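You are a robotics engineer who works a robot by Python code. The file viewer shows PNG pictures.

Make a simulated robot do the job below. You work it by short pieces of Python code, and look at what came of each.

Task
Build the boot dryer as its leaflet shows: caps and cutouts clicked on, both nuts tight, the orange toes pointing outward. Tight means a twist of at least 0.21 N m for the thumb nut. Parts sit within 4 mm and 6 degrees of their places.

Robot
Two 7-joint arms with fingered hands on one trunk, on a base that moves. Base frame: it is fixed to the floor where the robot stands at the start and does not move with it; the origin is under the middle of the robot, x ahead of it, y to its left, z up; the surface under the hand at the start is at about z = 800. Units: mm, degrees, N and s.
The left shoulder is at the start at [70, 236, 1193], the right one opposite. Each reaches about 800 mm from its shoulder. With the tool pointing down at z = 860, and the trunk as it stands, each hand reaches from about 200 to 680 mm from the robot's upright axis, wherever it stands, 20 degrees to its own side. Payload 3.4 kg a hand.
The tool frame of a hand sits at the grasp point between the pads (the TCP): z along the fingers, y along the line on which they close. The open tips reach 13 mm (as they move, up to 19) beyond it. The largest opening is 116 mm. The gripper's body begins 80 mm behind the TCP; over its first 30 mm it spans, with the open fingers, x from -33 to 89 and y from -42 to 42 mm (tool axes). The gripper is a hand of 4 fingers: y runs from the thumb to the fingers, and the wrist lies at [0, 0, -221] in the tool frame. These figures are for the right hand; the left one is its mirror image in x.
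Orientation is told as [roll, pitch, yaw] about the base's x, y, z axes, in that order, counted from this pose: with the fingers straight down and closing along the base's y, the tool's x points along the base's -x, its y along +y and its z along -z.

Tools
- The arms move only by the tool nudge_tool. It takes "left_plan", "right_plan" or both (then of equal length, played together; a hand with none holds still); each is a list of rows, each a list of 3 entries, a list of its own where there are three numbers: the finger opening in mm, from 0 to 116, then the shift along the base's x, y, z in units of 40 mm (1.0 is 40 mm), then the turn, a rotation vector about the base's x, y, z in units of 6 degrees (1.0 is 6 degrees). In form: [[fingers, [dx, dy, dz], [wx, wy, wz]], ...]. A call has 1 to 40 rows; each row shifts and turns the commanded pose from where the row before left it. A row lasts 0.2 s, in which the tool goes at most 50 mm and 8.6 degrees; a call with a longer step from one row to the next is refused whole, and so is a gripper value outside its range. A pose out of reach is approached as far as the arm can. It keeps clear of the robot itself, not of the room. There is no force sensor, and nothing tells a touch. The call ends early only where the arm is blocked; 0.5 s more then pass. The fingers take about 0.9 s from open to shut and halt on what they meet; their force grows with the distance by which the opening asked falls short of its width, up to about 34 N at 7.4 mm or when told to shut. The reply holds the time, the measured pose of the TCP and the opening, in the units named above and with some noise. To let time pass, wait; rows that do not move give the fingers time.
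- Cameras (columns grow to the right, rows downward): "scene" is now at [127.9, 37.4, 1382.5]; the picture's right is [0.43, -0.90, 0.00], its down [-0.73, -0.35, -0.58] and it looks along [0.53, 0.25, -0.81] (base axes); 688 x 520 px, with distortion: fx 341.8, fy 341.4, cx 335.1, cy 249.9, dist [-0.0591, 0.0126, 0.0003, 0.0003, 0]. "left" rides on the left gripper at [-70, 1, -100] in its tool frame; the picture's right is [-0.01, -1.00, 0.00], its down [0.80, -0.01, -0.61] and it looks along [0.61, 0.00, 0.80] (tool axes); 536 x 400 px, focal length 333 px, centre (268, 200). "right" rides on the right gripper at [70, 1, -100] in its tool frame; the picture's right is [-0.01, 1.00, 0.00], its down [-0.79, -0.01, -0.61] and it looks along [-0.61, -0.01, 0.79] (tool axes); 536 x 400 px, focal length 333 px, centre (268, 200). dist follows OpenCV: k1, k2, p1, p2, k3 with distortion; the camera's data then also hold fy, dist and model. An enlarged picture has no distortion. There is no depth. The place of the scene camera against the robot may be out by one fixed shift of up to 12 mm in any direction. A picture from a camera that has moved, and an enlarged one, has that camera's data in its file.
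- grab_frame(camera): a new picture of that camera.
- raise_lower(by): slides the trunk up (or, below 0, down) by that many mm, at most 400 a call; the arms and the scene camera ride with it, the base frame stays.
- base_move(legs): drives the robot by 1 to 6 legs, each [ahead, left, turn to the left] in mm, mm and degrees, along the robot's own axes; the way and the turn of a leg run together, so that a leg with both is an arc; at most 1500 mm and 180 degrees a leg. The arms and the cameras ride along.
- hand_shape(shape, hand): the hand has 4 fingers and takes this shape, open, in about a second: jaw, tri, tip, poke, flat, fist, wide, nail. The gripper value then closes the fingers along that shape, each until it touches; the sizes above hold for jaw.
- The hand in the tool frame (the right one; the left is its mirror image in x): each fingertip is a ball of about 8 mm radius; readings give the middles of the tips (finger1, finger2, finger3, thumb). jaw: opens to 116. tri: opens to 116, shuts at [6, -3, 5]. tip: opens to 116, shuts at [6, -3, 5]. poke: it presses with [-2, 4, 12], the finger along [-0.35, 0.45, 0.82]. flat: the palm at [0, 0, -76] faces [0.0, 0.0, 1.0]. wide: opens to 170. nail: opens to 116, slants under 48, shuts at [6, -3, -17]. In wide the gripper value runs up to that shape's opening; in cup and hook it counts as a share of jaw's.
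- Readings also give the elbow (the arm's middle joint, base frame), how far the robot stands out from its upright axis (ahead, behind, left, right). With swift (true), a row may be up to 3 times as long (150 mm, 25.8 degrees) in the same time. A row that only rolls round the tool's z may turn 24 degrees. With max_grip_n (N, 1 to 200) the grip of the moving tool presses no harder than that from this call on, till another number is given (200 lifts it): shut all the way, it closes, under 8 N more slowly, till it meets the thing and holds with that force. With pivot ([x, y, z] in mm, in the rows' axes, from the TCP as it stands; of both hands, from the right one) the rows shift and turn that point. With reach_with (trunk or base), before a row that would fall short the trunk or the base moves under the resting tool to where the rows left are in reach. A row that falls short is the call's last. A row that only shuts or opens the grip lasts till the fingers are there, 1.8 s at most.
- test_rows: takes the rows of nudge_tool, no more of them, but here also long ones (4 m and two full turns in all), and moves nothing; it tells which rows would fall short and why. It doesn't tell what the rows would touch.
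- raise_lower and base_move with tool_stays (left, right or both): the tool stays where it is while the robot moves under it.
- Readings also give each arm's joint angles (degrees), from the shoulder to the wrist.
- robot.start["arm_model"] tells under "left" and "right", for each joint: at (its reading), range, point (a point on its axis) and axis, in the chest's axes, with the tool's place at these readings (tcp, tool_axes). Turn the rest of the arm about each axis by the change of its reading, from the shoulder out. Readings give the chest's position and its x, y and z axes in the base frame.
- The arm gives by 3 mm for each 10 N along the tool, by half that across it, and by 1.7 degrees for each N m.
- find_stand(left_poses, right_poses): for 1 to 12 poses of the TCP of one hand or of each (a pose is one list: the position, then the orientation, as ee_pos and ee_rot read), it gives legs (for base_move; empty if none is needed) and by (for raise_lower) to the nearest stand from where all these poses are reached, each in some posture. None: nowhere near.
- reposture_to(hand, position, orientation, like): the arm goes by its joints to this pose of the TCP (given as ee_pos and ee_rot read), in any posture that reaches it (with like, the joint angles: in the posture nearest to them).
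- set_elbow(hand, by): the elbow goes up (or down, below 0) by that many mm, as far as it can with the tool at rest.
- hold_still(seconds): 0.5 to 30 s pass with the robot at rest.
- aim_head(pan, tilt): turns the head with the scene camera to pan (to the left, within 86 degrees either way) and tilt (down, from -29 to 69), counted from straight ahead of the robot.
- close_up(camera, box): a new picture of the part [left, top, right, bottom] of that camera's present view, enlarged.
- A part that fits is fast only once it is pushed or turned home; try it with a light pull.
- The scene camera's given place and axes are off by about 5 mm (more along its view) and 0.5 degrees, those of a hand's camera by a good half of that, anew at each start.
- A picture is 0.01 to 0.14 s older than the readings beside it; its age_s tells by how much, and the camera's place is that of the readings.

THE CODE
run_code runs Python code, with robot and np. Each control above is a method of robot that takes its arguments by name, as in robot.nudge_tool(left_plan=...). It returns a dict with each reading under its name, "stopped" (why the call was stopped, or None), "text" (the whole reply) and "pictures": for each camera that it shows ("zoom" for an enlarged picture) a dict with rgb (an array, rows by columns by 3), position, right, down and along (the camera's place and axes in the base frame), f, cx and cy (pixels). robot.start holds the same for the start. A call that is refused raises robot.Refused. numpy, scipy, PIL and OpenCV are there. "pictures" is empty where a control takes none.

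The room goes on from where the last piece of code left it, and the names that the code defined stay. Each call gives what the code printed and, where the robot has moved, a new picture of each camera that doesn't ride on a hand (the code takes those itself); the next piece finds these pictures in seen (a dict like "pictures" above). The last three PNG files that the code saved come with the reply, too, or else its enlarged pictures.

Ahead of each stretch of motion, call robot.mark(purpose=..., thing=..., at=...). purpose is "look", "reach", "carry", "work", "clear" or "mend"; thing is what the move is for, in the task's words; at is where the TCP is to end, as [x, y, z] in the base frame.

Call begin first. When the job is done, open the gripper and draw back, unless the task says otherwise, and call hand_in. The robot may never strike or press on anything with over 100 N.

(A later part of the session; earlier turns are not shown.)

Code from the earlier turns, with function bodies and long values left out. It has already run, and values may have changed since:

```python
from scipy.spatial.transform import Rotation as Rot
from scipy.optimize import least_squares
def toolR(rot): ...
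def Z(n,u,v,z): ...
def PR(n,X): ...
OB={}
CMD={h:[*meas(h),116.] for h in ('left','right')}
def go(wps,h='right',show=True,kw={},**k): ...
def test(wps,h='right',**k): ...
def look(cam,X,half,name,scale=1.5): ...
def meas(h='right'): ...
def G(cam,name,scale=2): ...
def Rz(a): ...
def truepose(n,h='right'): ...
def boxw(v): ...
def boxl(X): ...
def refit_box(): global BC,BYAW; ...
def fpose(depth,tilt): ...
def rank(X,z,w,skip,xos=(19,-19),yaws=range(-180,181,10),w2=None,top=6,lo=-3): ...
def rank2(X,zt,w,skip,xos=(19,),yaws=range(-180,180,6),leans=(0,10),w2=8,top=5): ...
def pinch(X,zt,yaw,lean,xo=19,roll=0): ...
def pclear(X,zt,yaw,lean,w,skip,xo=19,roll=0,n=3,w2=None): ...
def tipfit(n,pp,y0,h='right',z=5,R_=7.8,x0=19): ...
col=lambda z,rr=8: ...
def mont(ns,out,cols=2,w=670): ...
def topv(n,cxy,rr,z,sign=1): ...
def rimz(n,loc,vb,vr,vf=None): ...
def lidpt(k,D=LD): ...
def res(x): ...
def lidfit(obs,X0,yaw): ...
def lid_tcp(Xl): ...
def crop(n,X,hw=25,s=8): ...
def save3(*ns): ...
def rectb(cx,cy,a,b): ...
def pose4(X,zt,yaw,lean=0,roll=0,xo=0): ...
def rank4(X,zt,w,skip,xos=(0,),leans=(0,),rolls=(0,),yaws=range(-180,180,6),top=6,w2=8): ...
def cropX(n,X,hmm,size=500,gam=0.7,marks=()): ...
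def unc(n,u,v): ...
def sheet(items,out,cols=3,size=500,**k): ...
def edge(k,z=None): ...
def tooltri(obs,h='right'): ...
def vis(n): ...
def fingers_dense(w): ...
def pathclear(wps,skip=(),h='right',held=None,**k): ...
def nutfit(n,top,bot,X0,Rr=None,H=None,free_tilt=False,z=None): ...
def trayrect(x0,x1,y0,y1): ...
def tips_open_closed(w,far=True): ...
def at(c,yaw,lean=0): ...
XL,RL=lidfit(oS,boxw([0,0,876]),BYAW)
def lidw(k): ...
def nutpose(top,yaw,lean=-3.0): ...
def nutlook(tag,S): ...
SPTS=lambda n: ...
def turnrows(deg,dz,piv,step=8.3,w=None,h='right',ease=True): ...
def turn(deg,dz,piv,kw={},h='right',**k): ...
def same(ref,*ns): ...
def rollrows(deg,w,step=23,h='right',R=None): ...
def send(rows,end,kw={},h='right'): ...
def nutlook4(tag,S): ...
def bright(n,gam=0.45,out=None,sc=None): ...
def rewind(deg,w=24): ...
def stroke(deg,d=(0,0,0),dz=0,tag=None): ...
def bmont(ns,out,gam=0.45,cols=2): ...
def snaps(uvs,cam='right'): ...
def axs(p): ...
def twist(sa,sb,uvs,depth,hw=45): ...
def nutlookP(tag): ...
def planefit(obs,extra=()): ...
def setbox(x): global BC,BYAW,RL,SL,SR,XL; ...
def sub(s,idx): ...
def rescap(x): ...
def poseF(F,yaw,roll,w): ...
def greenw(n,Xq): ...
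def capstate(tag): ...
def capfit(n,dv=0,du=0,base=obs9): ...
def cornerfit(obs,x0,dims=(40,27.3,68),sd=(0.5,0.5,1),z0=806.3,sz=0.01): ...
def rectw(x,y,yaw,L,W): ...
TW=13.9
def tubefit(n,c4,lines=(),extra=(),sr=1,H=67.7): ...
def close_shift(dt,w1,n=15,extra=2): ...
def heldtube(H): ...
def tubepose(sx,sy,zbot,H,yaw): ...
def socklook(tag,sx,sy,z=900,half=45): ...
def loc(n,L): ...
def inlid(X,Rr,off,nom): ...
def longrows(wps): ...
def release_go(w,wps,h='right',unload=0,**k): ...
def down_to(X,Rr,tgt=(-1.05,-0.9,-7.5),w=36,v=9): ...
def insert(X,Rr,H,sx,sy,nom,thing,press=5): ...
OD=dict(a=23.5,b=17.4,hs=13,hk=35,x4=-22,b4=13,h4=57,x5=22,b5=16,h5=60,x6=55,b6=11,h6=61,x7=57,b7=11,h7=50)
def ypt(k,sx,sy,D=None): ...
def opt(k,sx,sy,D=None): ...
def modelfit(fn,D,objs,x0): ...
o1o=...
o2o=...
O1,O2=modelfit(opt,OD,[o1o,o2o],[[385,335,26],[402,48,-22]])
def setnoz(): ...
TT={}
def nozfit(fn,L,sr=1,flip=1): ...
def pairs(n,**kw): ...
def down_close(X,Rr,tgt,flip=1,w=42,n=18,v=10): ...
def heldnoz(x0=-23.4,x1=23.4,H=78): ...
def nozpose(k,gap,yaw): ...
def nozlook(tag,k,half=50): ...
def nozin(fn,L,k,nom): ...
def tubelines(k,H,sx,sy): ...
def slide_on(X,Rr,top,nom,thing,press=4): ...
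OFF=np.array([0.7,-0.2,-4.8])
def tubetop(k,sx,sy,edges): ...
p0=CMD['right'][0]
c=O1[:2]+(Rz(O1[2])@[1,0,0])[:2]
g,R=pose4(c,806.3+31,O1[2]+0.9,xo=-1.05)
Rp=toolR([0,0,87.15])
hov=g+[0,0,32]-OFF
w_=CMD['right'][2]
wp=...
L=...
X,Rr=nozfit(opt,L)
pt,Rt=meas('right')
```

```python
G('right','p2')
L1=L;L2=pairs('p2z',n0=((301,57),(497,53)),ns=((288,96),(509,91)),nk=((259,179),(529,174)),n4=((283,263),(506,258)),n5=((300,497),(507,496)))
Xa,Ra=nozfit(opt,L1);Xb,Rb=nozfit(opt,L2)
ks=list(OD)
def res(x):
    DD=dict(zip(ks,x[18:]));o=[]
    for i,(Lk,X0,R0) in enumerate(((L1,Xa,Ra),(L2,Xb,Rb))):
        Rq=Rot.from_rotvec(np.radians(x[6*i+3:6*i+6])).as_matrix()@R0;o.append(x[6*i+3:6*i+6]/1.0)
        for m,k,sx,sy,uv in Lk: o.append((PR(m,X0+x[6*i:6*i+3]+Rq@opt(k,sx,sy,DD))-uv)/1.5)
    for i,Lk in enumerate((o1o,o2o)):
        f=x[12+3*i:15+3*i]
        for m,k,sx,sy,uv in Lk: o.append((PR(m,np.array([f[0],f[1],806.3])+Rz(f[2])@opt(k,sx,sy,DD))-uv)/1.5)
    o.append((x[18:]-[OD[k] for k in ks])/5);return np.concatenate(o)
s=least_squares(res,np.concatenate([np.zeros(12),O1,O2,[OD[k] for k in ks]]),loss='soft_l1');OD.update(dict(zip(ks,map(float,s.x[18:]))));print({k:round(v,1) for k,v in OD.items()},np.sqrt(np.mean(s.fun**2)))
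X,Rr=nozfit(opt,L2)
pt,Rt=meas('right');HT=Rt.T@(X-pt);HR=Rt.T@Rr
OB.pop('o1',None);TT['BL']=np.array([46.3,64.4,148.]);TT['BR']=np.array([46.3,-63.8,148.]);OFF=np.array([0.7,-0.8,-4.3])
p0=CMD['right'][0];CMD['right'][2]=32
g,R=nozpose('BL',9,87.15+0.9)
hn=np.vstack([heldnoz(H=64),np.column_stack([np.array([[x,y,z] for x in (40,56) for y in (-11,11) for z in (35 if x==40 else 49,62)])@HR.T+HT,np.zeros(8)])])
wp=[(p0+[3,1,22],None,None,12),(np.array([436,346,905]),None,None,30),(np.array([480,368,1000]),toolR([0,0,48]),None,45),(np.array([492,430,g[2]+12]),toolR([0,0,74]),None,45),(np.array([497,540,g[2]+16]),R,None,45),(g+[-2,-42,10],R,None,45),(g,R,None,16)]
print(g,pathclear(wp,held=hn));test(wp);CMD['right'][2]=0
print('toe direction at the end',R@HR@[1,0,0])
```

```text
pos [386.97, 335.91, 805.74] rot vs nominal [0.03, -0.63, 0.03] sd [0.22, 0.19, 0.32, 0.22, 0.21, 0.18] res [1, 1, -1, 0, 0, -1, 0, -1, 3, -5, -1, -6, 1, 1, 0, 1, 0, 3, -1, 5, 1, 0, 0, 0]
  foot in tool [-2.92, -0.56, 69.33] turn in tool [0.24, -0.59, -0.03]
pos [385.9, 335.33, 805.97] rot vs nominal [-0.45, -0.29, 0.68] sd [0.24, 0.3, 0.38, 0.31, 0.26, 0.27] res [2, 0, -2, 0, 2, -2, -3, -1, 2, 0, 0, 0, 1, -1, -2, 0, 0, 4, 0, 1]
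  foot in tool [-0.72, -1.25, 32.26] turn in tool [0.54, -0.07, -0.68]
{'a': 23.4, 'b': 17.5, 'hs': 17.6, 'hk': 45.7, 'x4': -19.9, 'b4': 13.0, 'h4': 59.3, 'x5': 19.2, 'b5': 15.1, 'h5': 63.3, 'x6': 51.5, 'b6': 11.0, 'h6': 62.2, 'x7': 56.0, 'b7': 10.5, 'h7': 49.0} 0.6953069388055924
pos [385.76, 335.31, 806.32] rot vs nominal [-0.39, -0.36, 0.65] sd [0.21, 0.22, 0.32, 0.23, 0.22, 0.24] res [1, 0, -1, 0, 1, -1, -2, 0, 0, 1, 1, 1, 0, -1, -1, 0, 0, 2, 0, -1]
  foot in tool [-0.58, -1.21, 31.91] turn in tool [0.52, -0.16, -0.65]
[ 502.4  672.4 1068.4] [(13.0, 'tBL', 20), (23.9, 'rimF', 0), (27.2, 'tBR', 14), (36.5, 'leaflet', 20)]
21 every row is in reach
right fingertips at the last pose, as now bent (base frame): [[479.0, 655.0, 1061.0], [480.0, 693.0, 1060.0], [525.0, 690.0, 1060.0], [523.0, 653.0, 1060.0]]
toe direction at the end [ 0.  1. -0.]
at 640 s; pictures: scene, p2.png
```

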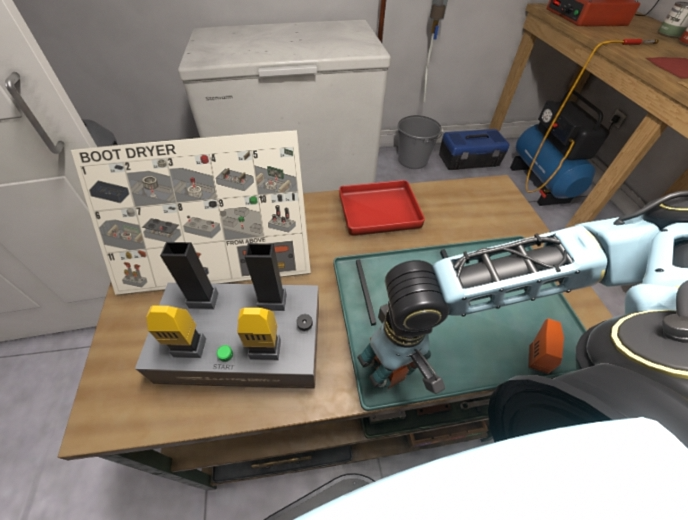

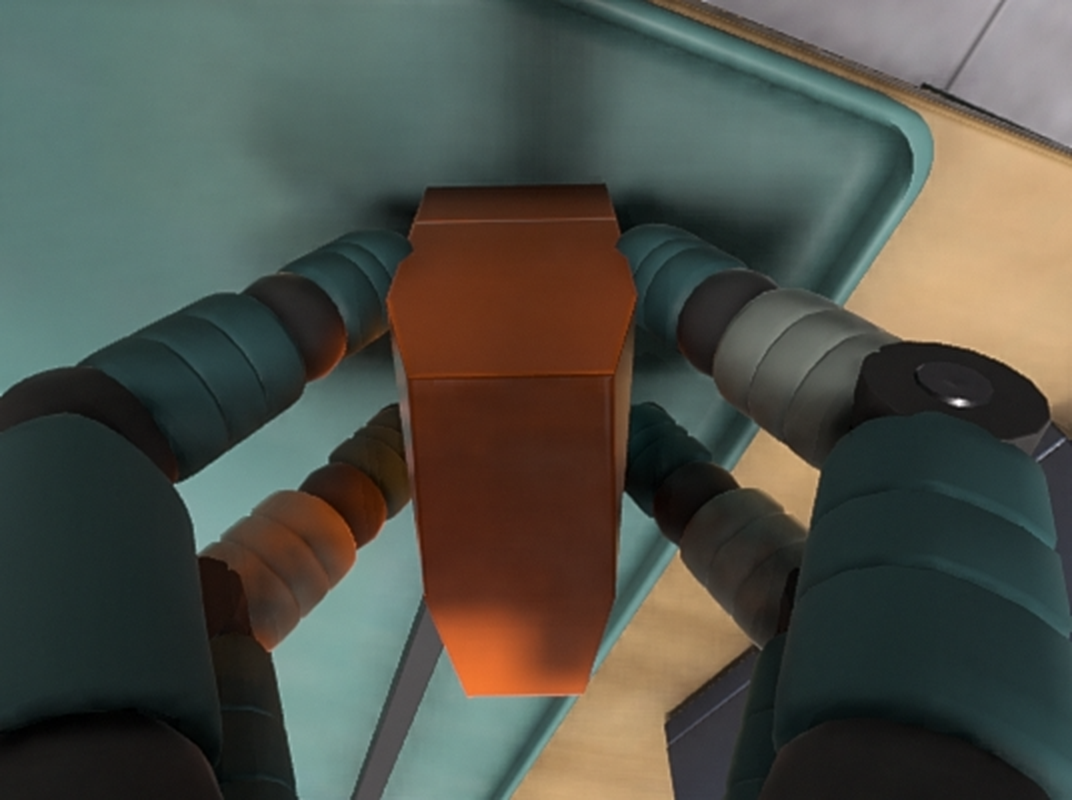

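```python
robot.mark(purpose='carry',thing='orange nozzle',at=[float(x) for x in g-[0,0,30]])
go(wp)
nozlook('p3','BL');look('scene',boxw([30,64,950]),125,'sp3b');bright('sp3b',0.6);bright('p3',0.6)
import os,time
for n in ('p3','p3z','sp3b'): os.utime(n+'.png')
```

```text
t 644.6 right [ 501.4  672.2 1063.5] [0.74, 0.58, 86.34] w 32.3 q [92, 3, -81, 63, 89, -100, -91] stopped None ["right joints allow a turn about the tool's z of: [260.0, -80.0]"]
  err [-1.  -0.2 -4.9] rows 21
at 645 s; pictures: scene, p3.png, p3z.png, sp3b.png
```

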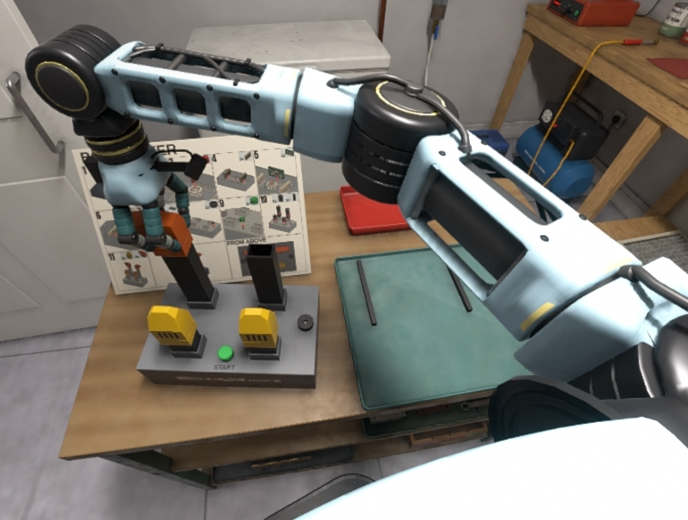

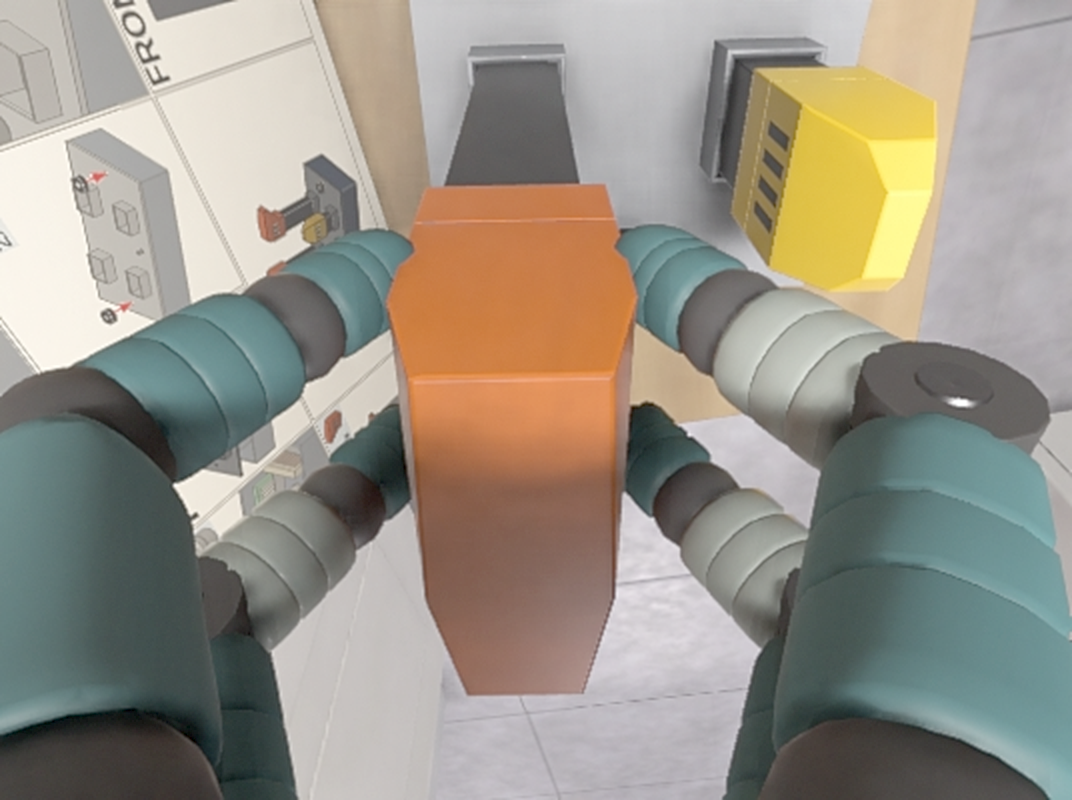

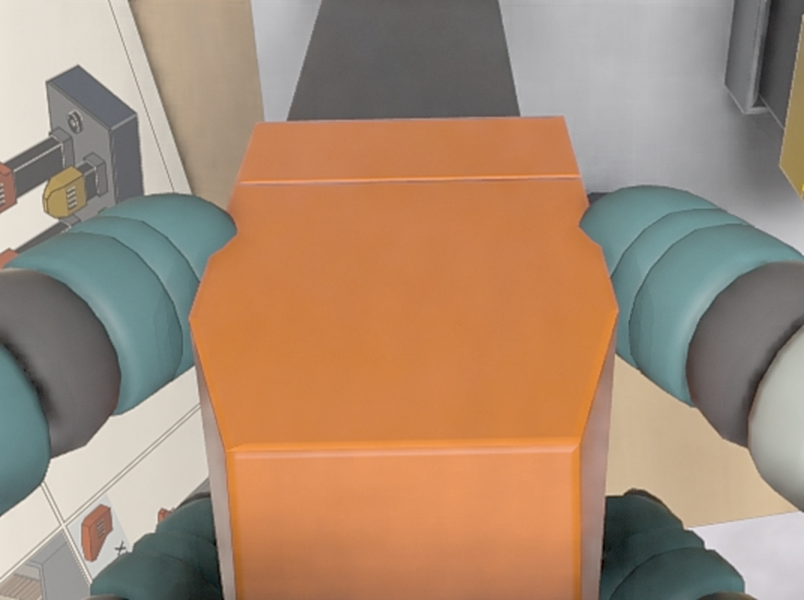

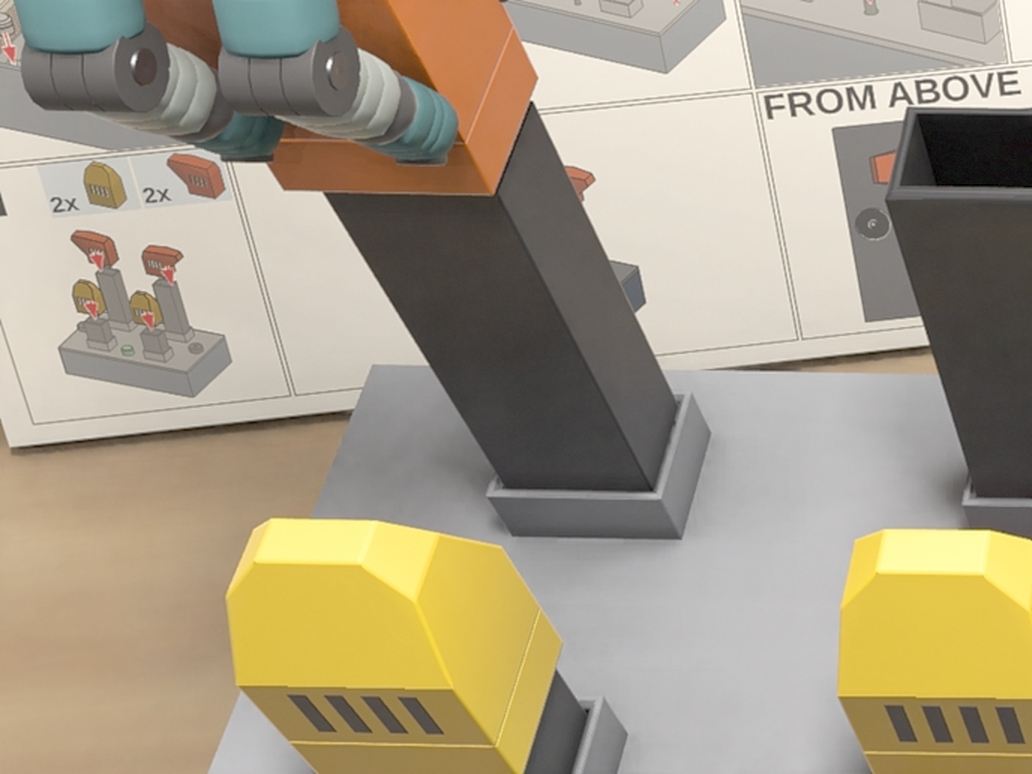

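```python
loc('p3',[('p3',k,u,v) for k,u,v in (('sBL_BR',467,58),('sBL_FR',565,56),('sBL_BR0',472,47),('sBL_FR0',563,44),('sFL_BR',727,51),('sFL_FR',828,48),('sFL_BR0',715,41),('sFL_FR0',807,37))]+[('p3z','sFL_BL',743,114),('p3z','sFL_BL0',726,86)])
loc('sp3b',[('sp3b',k,u,v) for k,u,v in (('sBL_FL',486,496),('sBL_FR',661,499),('sBL_BR',692,395),('sBL_FL0',513,535),('sBL_FR0',682,539),('sBL_BR0',711,432),('lidBL',371,365),('sFL_BR',605,699),('sFL_BR0',628,735),('sBR_FL',962,503))])
Lh=pairs('p3z',n0=((255,123),(564,116)),ns=((236,184),(580,177)),nk=((189,318),(618,312)),n4=((228,449),(581,443)))+pairs('p3',n5=((426,598),(615,596)),n6=((468,695),(584,693)))
Ls=pairs('sp3b',n0=((539,78),(495,196)),ns=((515,31),(467,144)),f0=(None,(284,190)))
for L in (Lh,Lh+Ls): X,Rr=nozin(opt,L,'BL',90)
eh=[('p3z',1,-1,[(287,120),(322,2)]),('p3z',-1,-1,[(520,115),(498,2)]),('p3',1,-1,[(475,70)]),('p3',-1,-1,[(558,70)])]
es=[('sp3b',-1,1,[(327,196),(500,485)]),('sp3b',-1,-1,[(499,200),(650,488)]),('sp3b',1,-1,[(534,104),(679,400)])]
tubetop('BL',1,1,es);top=tubetop('BL',1,1,eh+es)
```

```text
cam p3 [-0.05, -0.89, 1.14, 0.03, -0.19, 0.05] res [1.2, -0.7, 1.6, -1.2, 0.1, -0.1, 0.8, 0.6, 1.2, -0.3, -1.2, 0.2, -0.7, -0.3, -0.8, 1.4, 0.1, 0.6, -2.4, -0.8]
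cam sp3b [-0.11, 0.24, 0.34, -0.07, 0.05, 0.02] res [0.4, 0.6, -0.4, 0.5, -0.5, -4.0, -0.6, 2.1, -0.1, 0.9, 0.2, 0.8, 1.9, -1.0, -0.3, -3.0, 0.9, -1.7, -0.7, 1.4]
pos [502.95, 672.52, 1029.7] rot vs nominal [-0.65, -0.12, -0.42] sd [0.13, 0.14, 0.23, 0.14, 0.15, 0.15] res [1, -1, -1, 0, -1, -1, 0, 0, 1, 1, 0, -1, 0, 1, -2, 0, -1, -2, 1, -4, -1, 2, 0, 1]
([45.18, 64.85, 154.5], [-0.64, -0.15, -0.42]) tube top [ 46.3  64.4 148. ]
pos [502.94, 672.51, 1029.59] rot vs nominal [-0.7, -0.09, -0.44] sd [0.12, 0.13, 0.18, 0.12, 0.14, 0.15] res [1, -1, -1, 0, 0, -1, 0, 0, 2, 1, 0, -1, 0, 1, -2, 0, -1, -2, 1, -4, -1, 1, 0, 1, -1, -1, -3, -2, -3, -6, -3, 0, 0, 1]
([45.17, 64.83, 154.39], [-0.69, -0.13, -0.44]) tube top [ 46.3  64.4 148. ]
tube top [49.68, 66.16, -0.16, 0.12] [0.6, -2.4, -1.7, -0.6, 0.7, 3.7]
tube top [45.91, 63.5, -0.08, 0.06] [0.0, -0.3, 0.1, -0.3, 3.3, -0.2, 2.4, -2.5, -1.6, -0.9, -0.0, 3.3]
at 645 s; pictures: none, as the robot has not moved
```

```python
ok=slide_on(X,Rr,[46.0,63.8,148],90,'orange nozzle')
nozlook('p4','BL');look('scene',boxw([30,64,950]),125,'sp4b');bright('sp4b',0.6);bright('p4',0.6)
for n in ('p4','p4z','sp4b'): os.utime(n+'.png')
```

```text
t 646.2 right [ 502.2  670.5 1048.7] [0.82, 0.25, 86.67] w 32.6 q [91, 4, -81, 65, 88, -98, -91] stopped None ["right joints allow a turn about the tool's z of: [260.0, -80.0]"]
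  err [-1.1 -0.4 -4.3] rows 5
give 0.57821618526782
t 647.6 right [ 502.6  671.4 1040.7] [0.52, 0.08, 86.71] w 32.6 q [90, 5, -82, 65, 87, -97, -91] stopped None ["right joints allow a turn about the tool's z of: [260.0, -80.0]"]
  err [-0.3  0.5 -0.3] rows 6
at 648 s; pictures: scene, p4.png, p4z.png, sp4b.png
```

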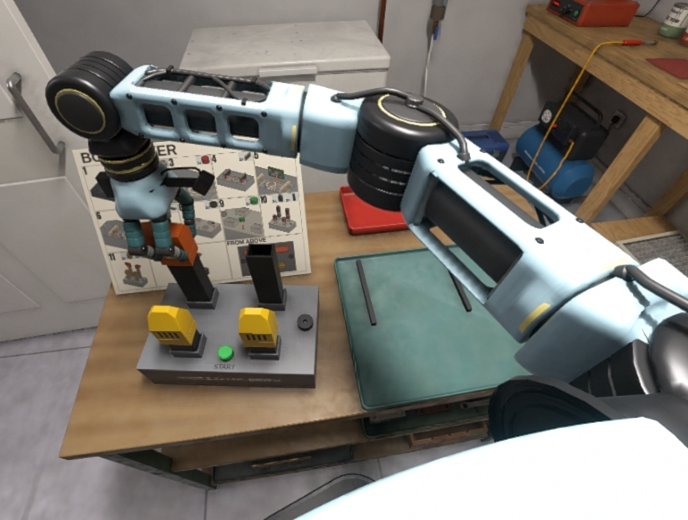

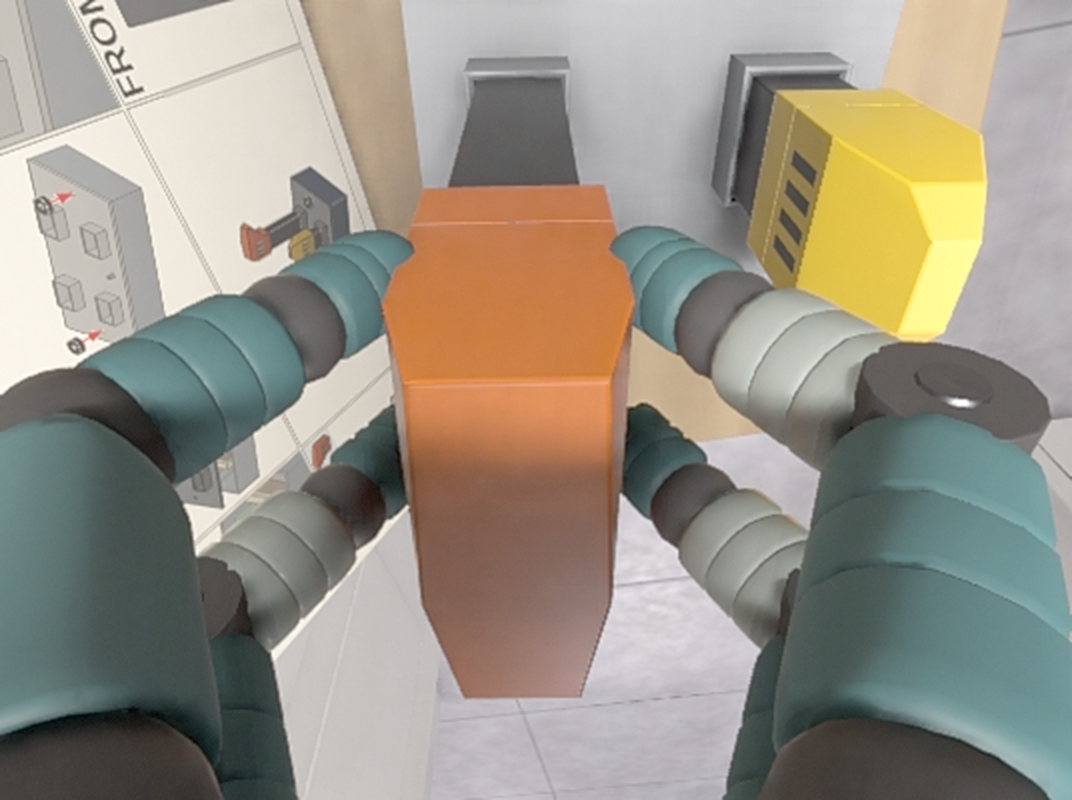

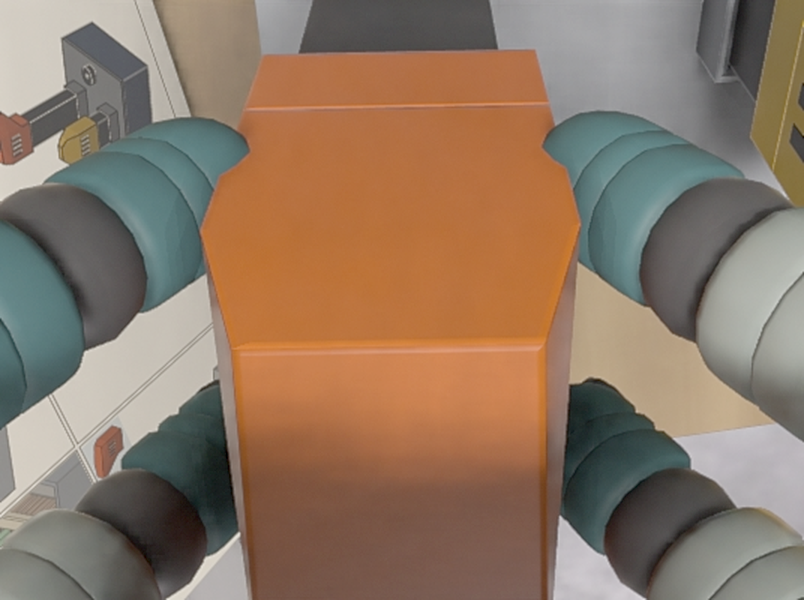

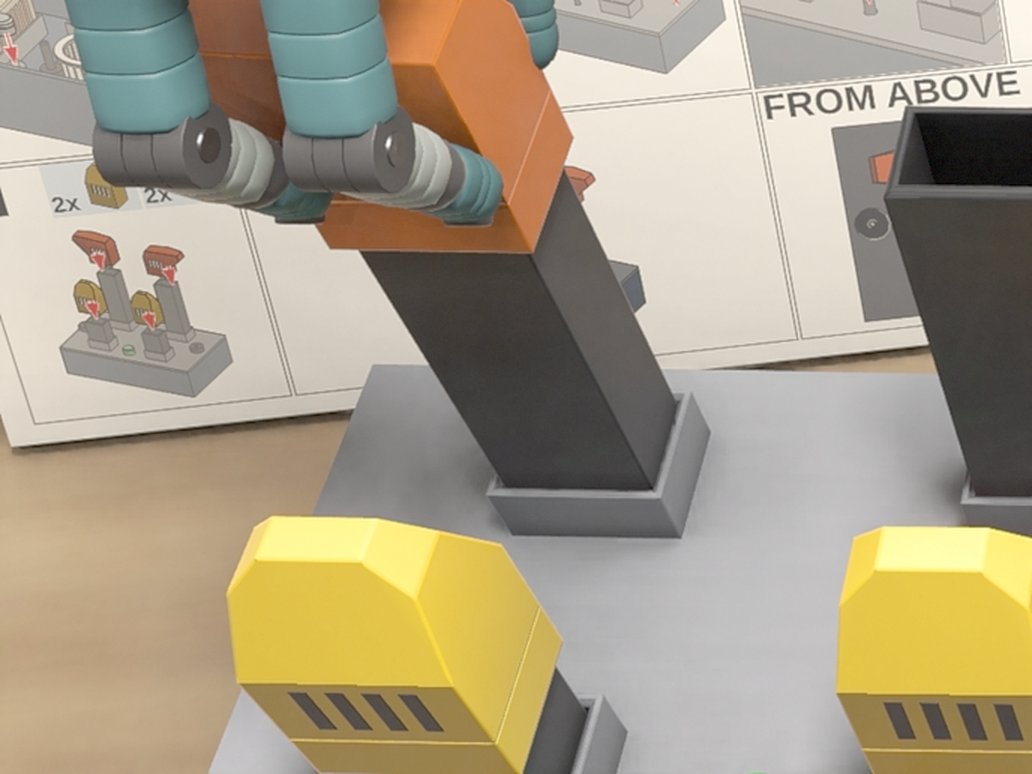

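```python
OB['nBL']=(rectb(46,64+16,17.4,40),1006,1071)
p0=CMD['right'][0]
c=O2[:2]+(Rz(O2[2])@[2,0,0])[:2]
g,R=pose4(c,806.3+28.5,O2[2]+0.9,xo=-1.05);Rp=toolR([0,0,-92]);hov=g+[0,0,36]-OFF
w_=CMD['right'][2];CMD['right'][2]=43
wp=[(p0+[0.5,0,46],None,44,18),(p0+[-2,-80,56],toolR([0,0,78]),44,45),(np.array([495,440,1075]),toolR([0,0,45]),46,45),(np.array([465,200,970]),toolR([0,0,0]),48,48),(hov+[6,12,36],R,50,45),(hov,R,48,16)]
print(pathclear(wp));test(wp);CMD['right'][2]=w_
print(robot.test_rows(right_plan=longrows([(p0+[0,0,55],CMD['right'][1]),([495,440,1075],toolR([0,0,45])),([465,200,970],toolR([0,0,0])),(hov+[6,12,36],R),(hov,R),(g,R),(g+[3,0,25],R),([440,100,920],R),([485,250,1030],toolR([0,0,-55])),([495,420,1085],toolR([0,0,-85])),(boxw([46,-64,1075]),Rp),(boxw([46,-64,1040]),Rp)]))['text'])
```

```text
[(3.0, 'nBL', 0), (6.4, 'o2', 23), (12.0, 'tBL', 0), (32.7, 'leaflet', 1)]
24 every row is in reach
right fingertips at the last pose, as now bent (base frame): [[389.0, 77.0, 871.0], [424.0, 63.0, 871.0], [407.0, 23.0, 871.0], [372.0, 36.0, 872.0]]
every row is in reach
right fingertips at the last pose, as now bent (base frame): [[519.0, 561.0, 1032.0], [518.0, 523.0, 1032.0], [474.0, 526.0, 1032.0], [475.0, 563.0, 1033.0]]
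at 648 s; pictures: scene
```

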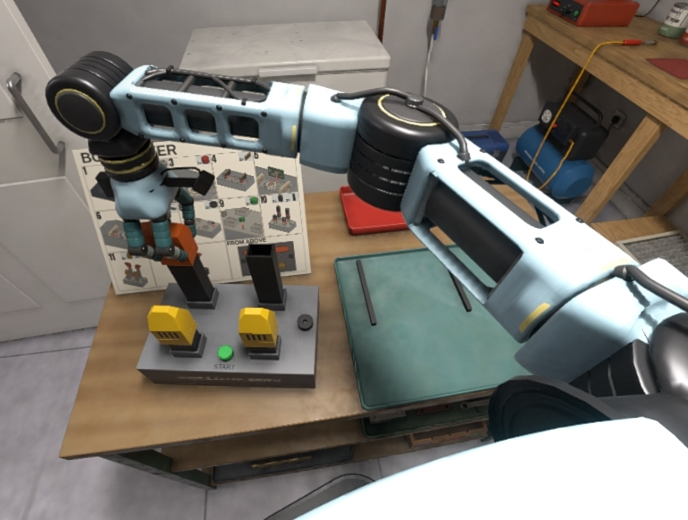

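```python
robot.mark(purpose='reach',thing='orange nozzle',at=[float(x) for x in g])
release_go(43,wp,unload=3)
G('right','q1');look('right',[c[0]+8,c[1]-3,850],65,'q1z');bright('q1z',0.9);look('scene',[465,625,975],165,'sB12');bright('sB12',0.6)
```

```text
t 653.9 right [397.2  49.9 875. ] [0.35, 0.67, -23.36] w 49.1 q [72, 133, -108, 128, 81, -58, -46] stopped None ["right joints allow a turn about the tool's z of: [220.0, -120.0]"]
  err [-1.4 -0.6 -4.6] rows 26
at 654 s; pictures: scene, q1.png, q1z.png, sB12.png
```

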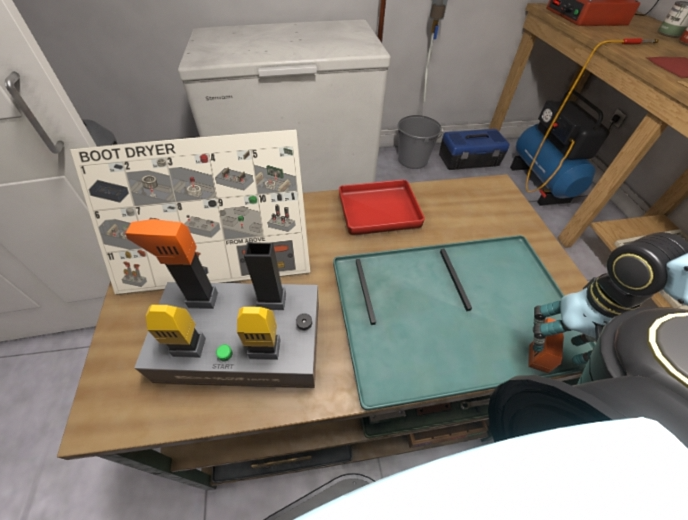

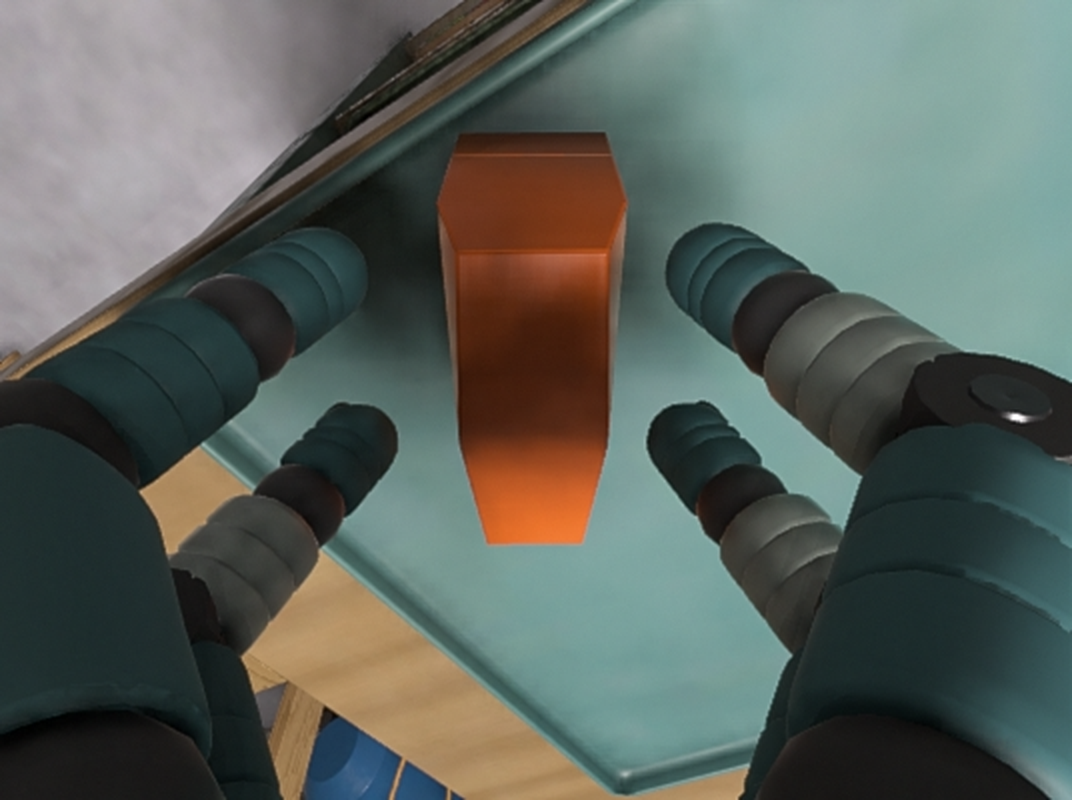

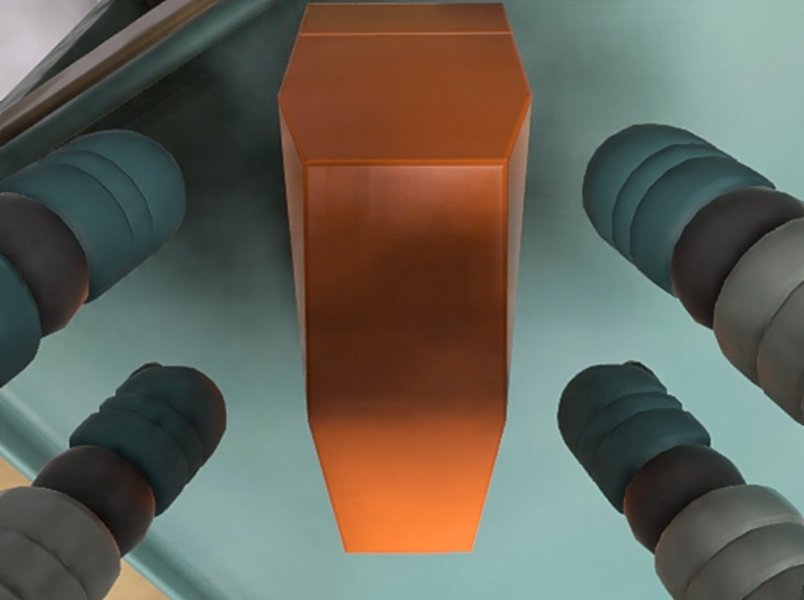

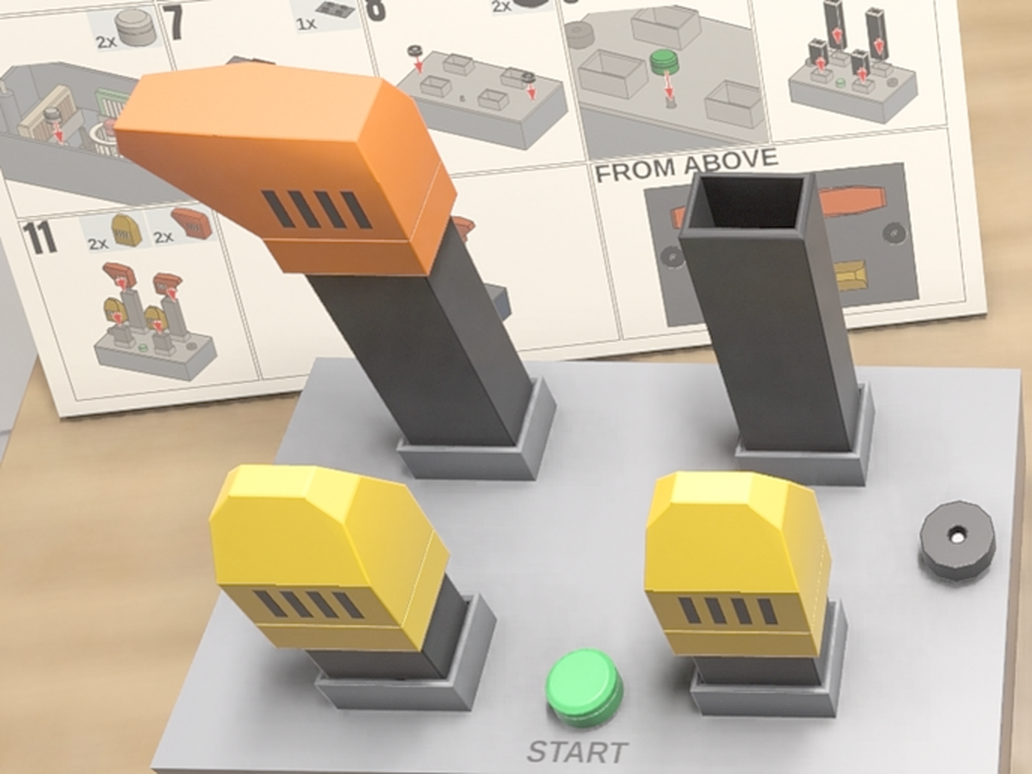

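```python
L=pairs('q1z',n0=((308,3),(503,3)),ns=((299,34),(513,33)),nk=((278,99),(533,98)),n4=((303,162),(508,161)),n5=((308,421),(507,420)),n6=((346,553),(472,552)))
X,Rr=nozfit(opt,L)
down_close(X,Rr,(-0.5,-0.7,33.0))
pt,Rt=meas('right');look('right',pt+Rt@[-8,-1,0],68,'q2z');bright('q2z',0.9)
```

```text
pos [398.06, 51.79, 806.43] rot vs nominal [-0.07, -0.01, 0.04] sd [0.21, 0.19, 0.35, 0.22, 0.24, 0.17] res [0, 0, 1, -1, -1, 0, 0, 0, 0, -1, 0, -1, 1, 2, 0, 2, 0, -4, 1, -4, -1, 1, 0, 1]
  foot in tool [-0.82, 1.66, 68.56] turn in tool [0.06, -0.04, -0.04]
move [-0.3  2.4 35.6] 0.040219787496492534
t 656.9 right [399.1  54.9 840. ] [0.24, 0.62, -23.38] w 33.0 q [74, 128, -116, 124, 76, -53, -43] stopped None ["right joints allow a turn about the tool's z of: [220.0, -130.0]"]
  err [-0.4  2.  -4. ] yaw err -1.08 [[19.4, 22.8, 4.0], [-18.9, 22.8, 3.3], [-19.3, -22.4, 4.4], [18.4, -23.7, 4.0]] ["right joints allow a turn about the tool's z of: [220.0, -130.0]"]
at 657 s; pictures: scene, q2z.png
```

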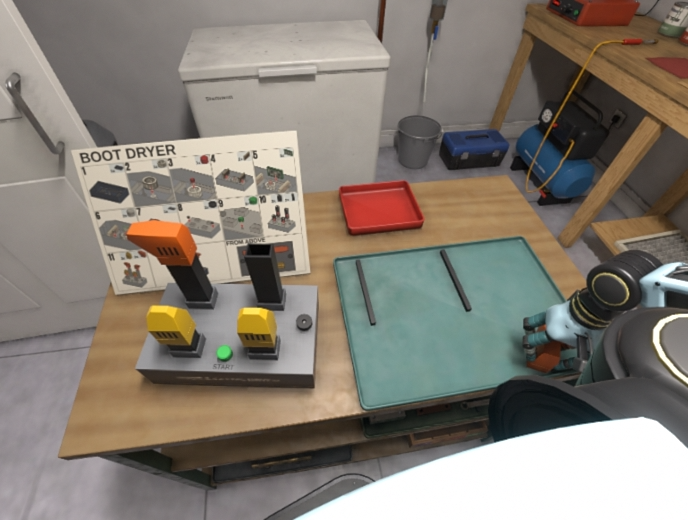

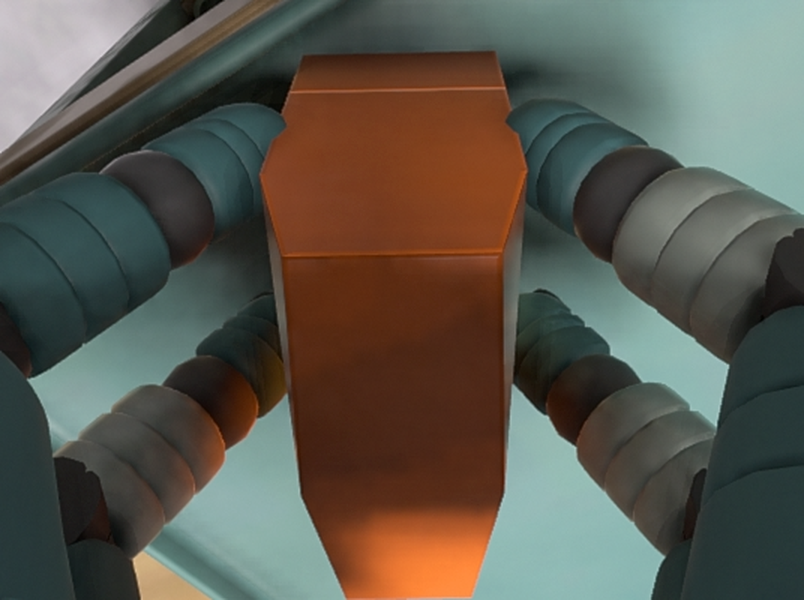

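```python
L=pairs('q2z',n0=((302,56),(496,51)),ns=((289,93),(507,88)),nk=((260,174),(527,169)),n4=((282,257),(503,253)),n5=((301,494),(504,493)),n6=((346,598),(472,597)))
X,Rr=nozfit(opt,L)
pt,Rt=meas('right');HT=Rt.T@(X-pt);HR=Rt.T@Rr
OB.pop('o2',None);OFF=np.array([0.2,0.3,-4.5])
p0=CMD['right'][0];CMD['right'][2]=32
g,R=nozpose('BR',9,-92.85+0.9)
hn=np.vstack([heldnoz(H=64),np.column_stack([np.array([[x,y,z] for x in (40,56) for y in (-11,11) for z in (35 if x==40 else 49,62)])@HR.T+HT,np.zeros(8)])])
wp=[(p0+[2,0,24],None,None,12),(np.array([438,95,920]),toolR([0,0,-30]),None,35),(np.array([485,250,1035]),toolR([0,0,-60]),None,45),(np.array([494,410,g[2]+12]),toolR([0,0,-86]),None,45),(g+[-1,-42,10],R,None,45),(g,R,None,16)]
print(g,pathclear(wp,held=hn));test(wp);CMD['right'][2]=0
print('toe direction at the end',R@HR@[1,0,0])
```

```text
pos [398.92, 53.89, 806.74] rot vs nominal [-0.28, 0.11, 0.82] sd [0.22, 0.2, 0.31, 0.22, 0.21, 0.17] res [1, -2, 0, 0, 1, -1, -1, 0, 0, 2, 0, 2, 1, 0, -1, 0, -1, -2, 1, -5, 0, 3, 0, 2]
  foot in tool [-0.61, -1.18, 33.3] turn in tool [0.31, -0.0, -0.82]
[ 498.5  544.2 1070. ] [(-2.4, 'rimF', 0), (13.2, 'tBR', 20), (55.2, 'leaflet', 20), (69.1, 'nFRt', 20)]
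21 every row is in reach
right fingertips at the last pose, as now bent (base frame): [[521.0, 561.0, 1062.0], [520.0, 523.0, 1062.0], [475.0, 526.0, 1061.0], [476.0, 563.0, 1062.0]]
toe direction at the end [-0. -1. -0.]
at 657 s; pictures: scene
```

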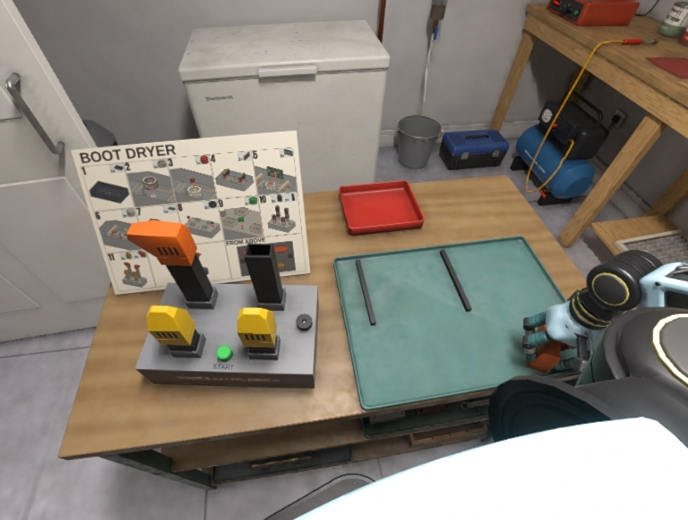

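```python
robot.mark(purpose='carry',thing='orange nozzle',at=[float(x) for x in g-[0,0,30]])
go(wp)
nozlook('q3','BR');look('scene',boxw([35,-64,965]),125,'sq3b');bright('sq3b',0.6);bright('q3',0.6)
for n in ('q3','q3z','sq3b'): os.utime(n+'.png')
```

```text
t 662.0 right [ 498.   545.3 1065.3] [0.54, 0.37, -93.72] w 33.1 q [93, 32, -81, 99, 93, -100, 96] stopped None ["right joints allow a turn about the tool's z of: [70.0, -260.0]"]
  err [-0.5  1.  -4.7] rows 21
at 662 s; pictures: scene, q3.png, q3z.png, sq3b.png
```

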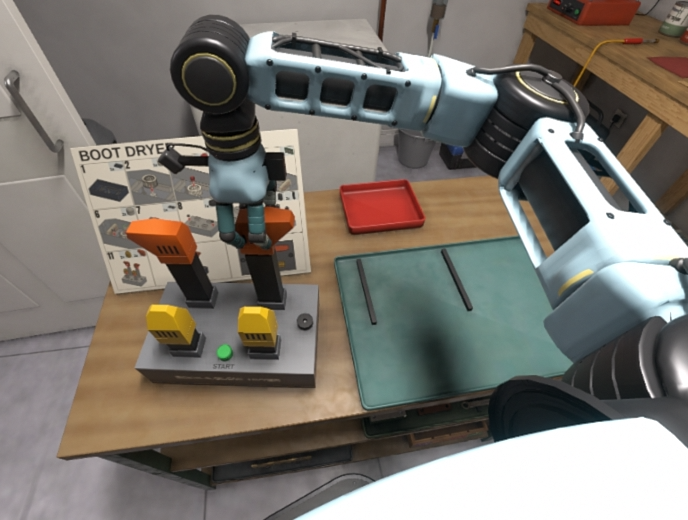

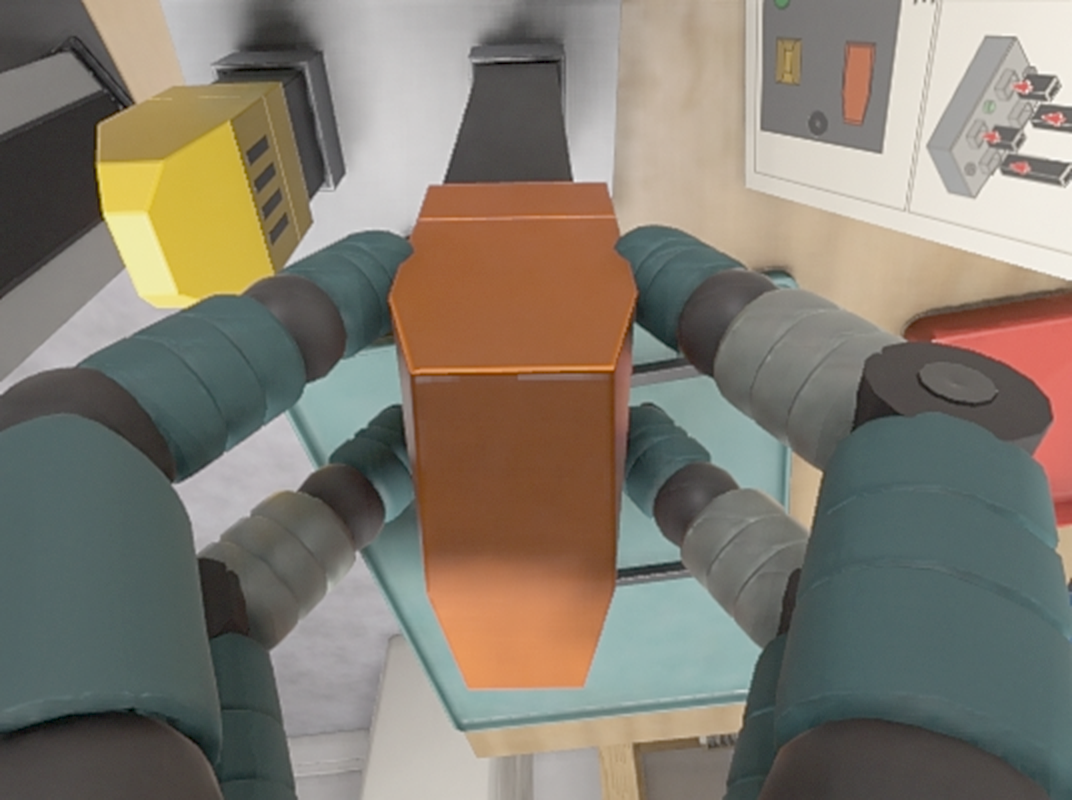

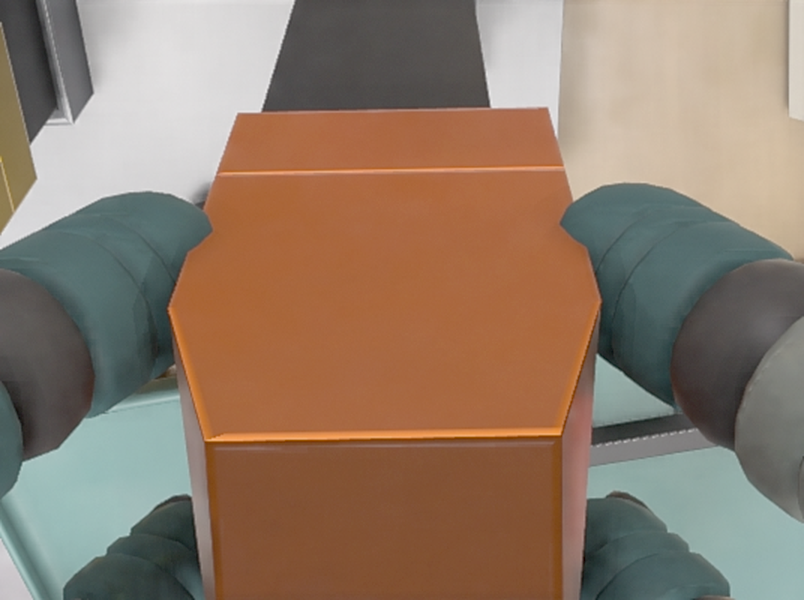

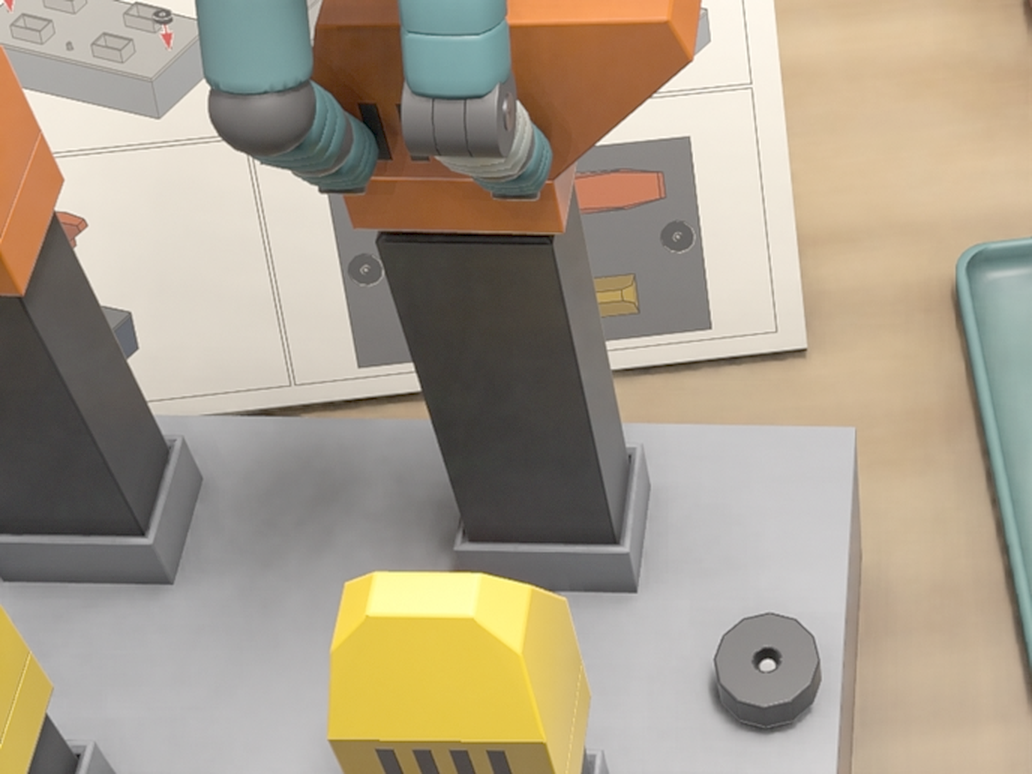

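```python
loc('q3',[('q3',k,u,v) for k,u,v in (('sBR_FL',469,59),('sBR_BL',566,57),('sBR_FL0',474,47),('sBR_BL0',562,45),('sFR_BL',308,62),('sFR_FL',213,66),('sFR_BL0',321,52))]+[('q3z','sFR_BR',73,124),('q3z','sFR_BR0',93,93)])
loc('sq3b',[('sq3b',k,u,v) for k,u,v in (('sBR_FL',454,550),('sBR_FR',630,553),('sBR_BR',642,446),('sBR_FR0',638,592),('sBR_BR0',651,485),('lidBR',855,428),('sBL_FR',151,544),('sBL_BR',184,437),('sBL_FR0',173,585),('sBL_BR0',203,477))])
Lh=pairs('q3z',n0=((238,114),(548,107)),ns=((218,175),(564,168)),nk=((168,308),(601,303)),n4=((205,439),(563,433)))+pairs('q3',n5=((428,591),(616,589)),n6=((468,688),(585,687)))
Ls=pairs('sq3b',n0=((354,229),None),f0=((564,233),None),n7=((692,59),None))
for L in (Lh,Lh+Ls): X,Rr=nozin(opt,L,'BR',-90)
eh=[('q3z',-1,1,[(262,111),(296,2)]),('q3z',1,1,[(490,106),(475,2)]),('q3',-1,1,[(476,70)]),('q3',1,1,[(558,70)])]
es=[('sq3b',-1,1,[(376,241),(466,538)]),('sq3b',-1,-1,[(553,245),(617,543)]),('sq3b',1,-1,[(577,200),(628,455)])]
top=tubetop('BR',1,-1,eh+es)
print(RL.T@(Z('sq3b',376,241,1023.2)-XL)-[-TW,20,0],RL.T@(Z('sq3b',553,245,1023.2)-XL)-[-TW,-20,0])
```

```text
cam q3 [1.21, -0.01, 0.11, -0.03, 0.15, 0.05] res [-0.8, -0.5, -0.5, -0.7, -2.0, 0.8, 0.7, 0.8, 0.8, 0.1, -1.5, -1.7, 2.4, -0.8, 0.4, 0.4, 0.5, 0.5]
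cam sq3b [-0.12, 0.21, 0.48, -0.03, 0.02, -0.07] res [-0.3, -0.2, -1.5, -0.1, 0.6, -1.8, -1.0, 1.4, -0.5, 1.1, -0.4, -1.6, 1.5, 0.4, -0.1, -0.9, 1.0, 0.1, 0.7, 1.2]
pos [498.92, 544.45, 1031.72] rot vs nominal [0.24, -0.39, -0.1] sd [0.13, 0.14, 0.28, 0.15, 0.17, 0.15] res [0, -1, 1, 1, -1, -1, 1, 0, 2, 1, 0, -2, 1, 1, -3, 0, -1, -1, 0, -3, 0, 3, 0, 2]
([47.52, -63.27, 156.52], [0.26, -0.38, -0.1]) tube top [ 46.3 -63.8 148. ]
pos [498.98, 544.31, 1031.61] rot vs nominal [0.17, -0.46, 0.01] sd [0.13, 0.13, 0.22, 0.14, 0.17, 0.16] res [0, 0, 1, 1, -1, 0, 1, 0, 2, 1, -1, -2, 1, 1, -4, 0, -1, -2, 0, -3, 1, 3, 0, 2, -4, 0, -4, 0, -1, 3]
([47.59, -63.4, 156.41], [0.2, -0.45, 0.01]) tube top [ 46.3 -63.8 148. ]
tube top [45.3, -64.08, 0.1, 0.33] [2.2, 0.5, -0.5, -1.8, 2.0, -1.8, 1.9, -1.4, 0.9, 0.8, -0.7, 0.4]
[ 47.4 -63.6 148. ] [ 47.1 -63.7 148. ]
at 662 s; pictures: none, as the robot has not moved
```

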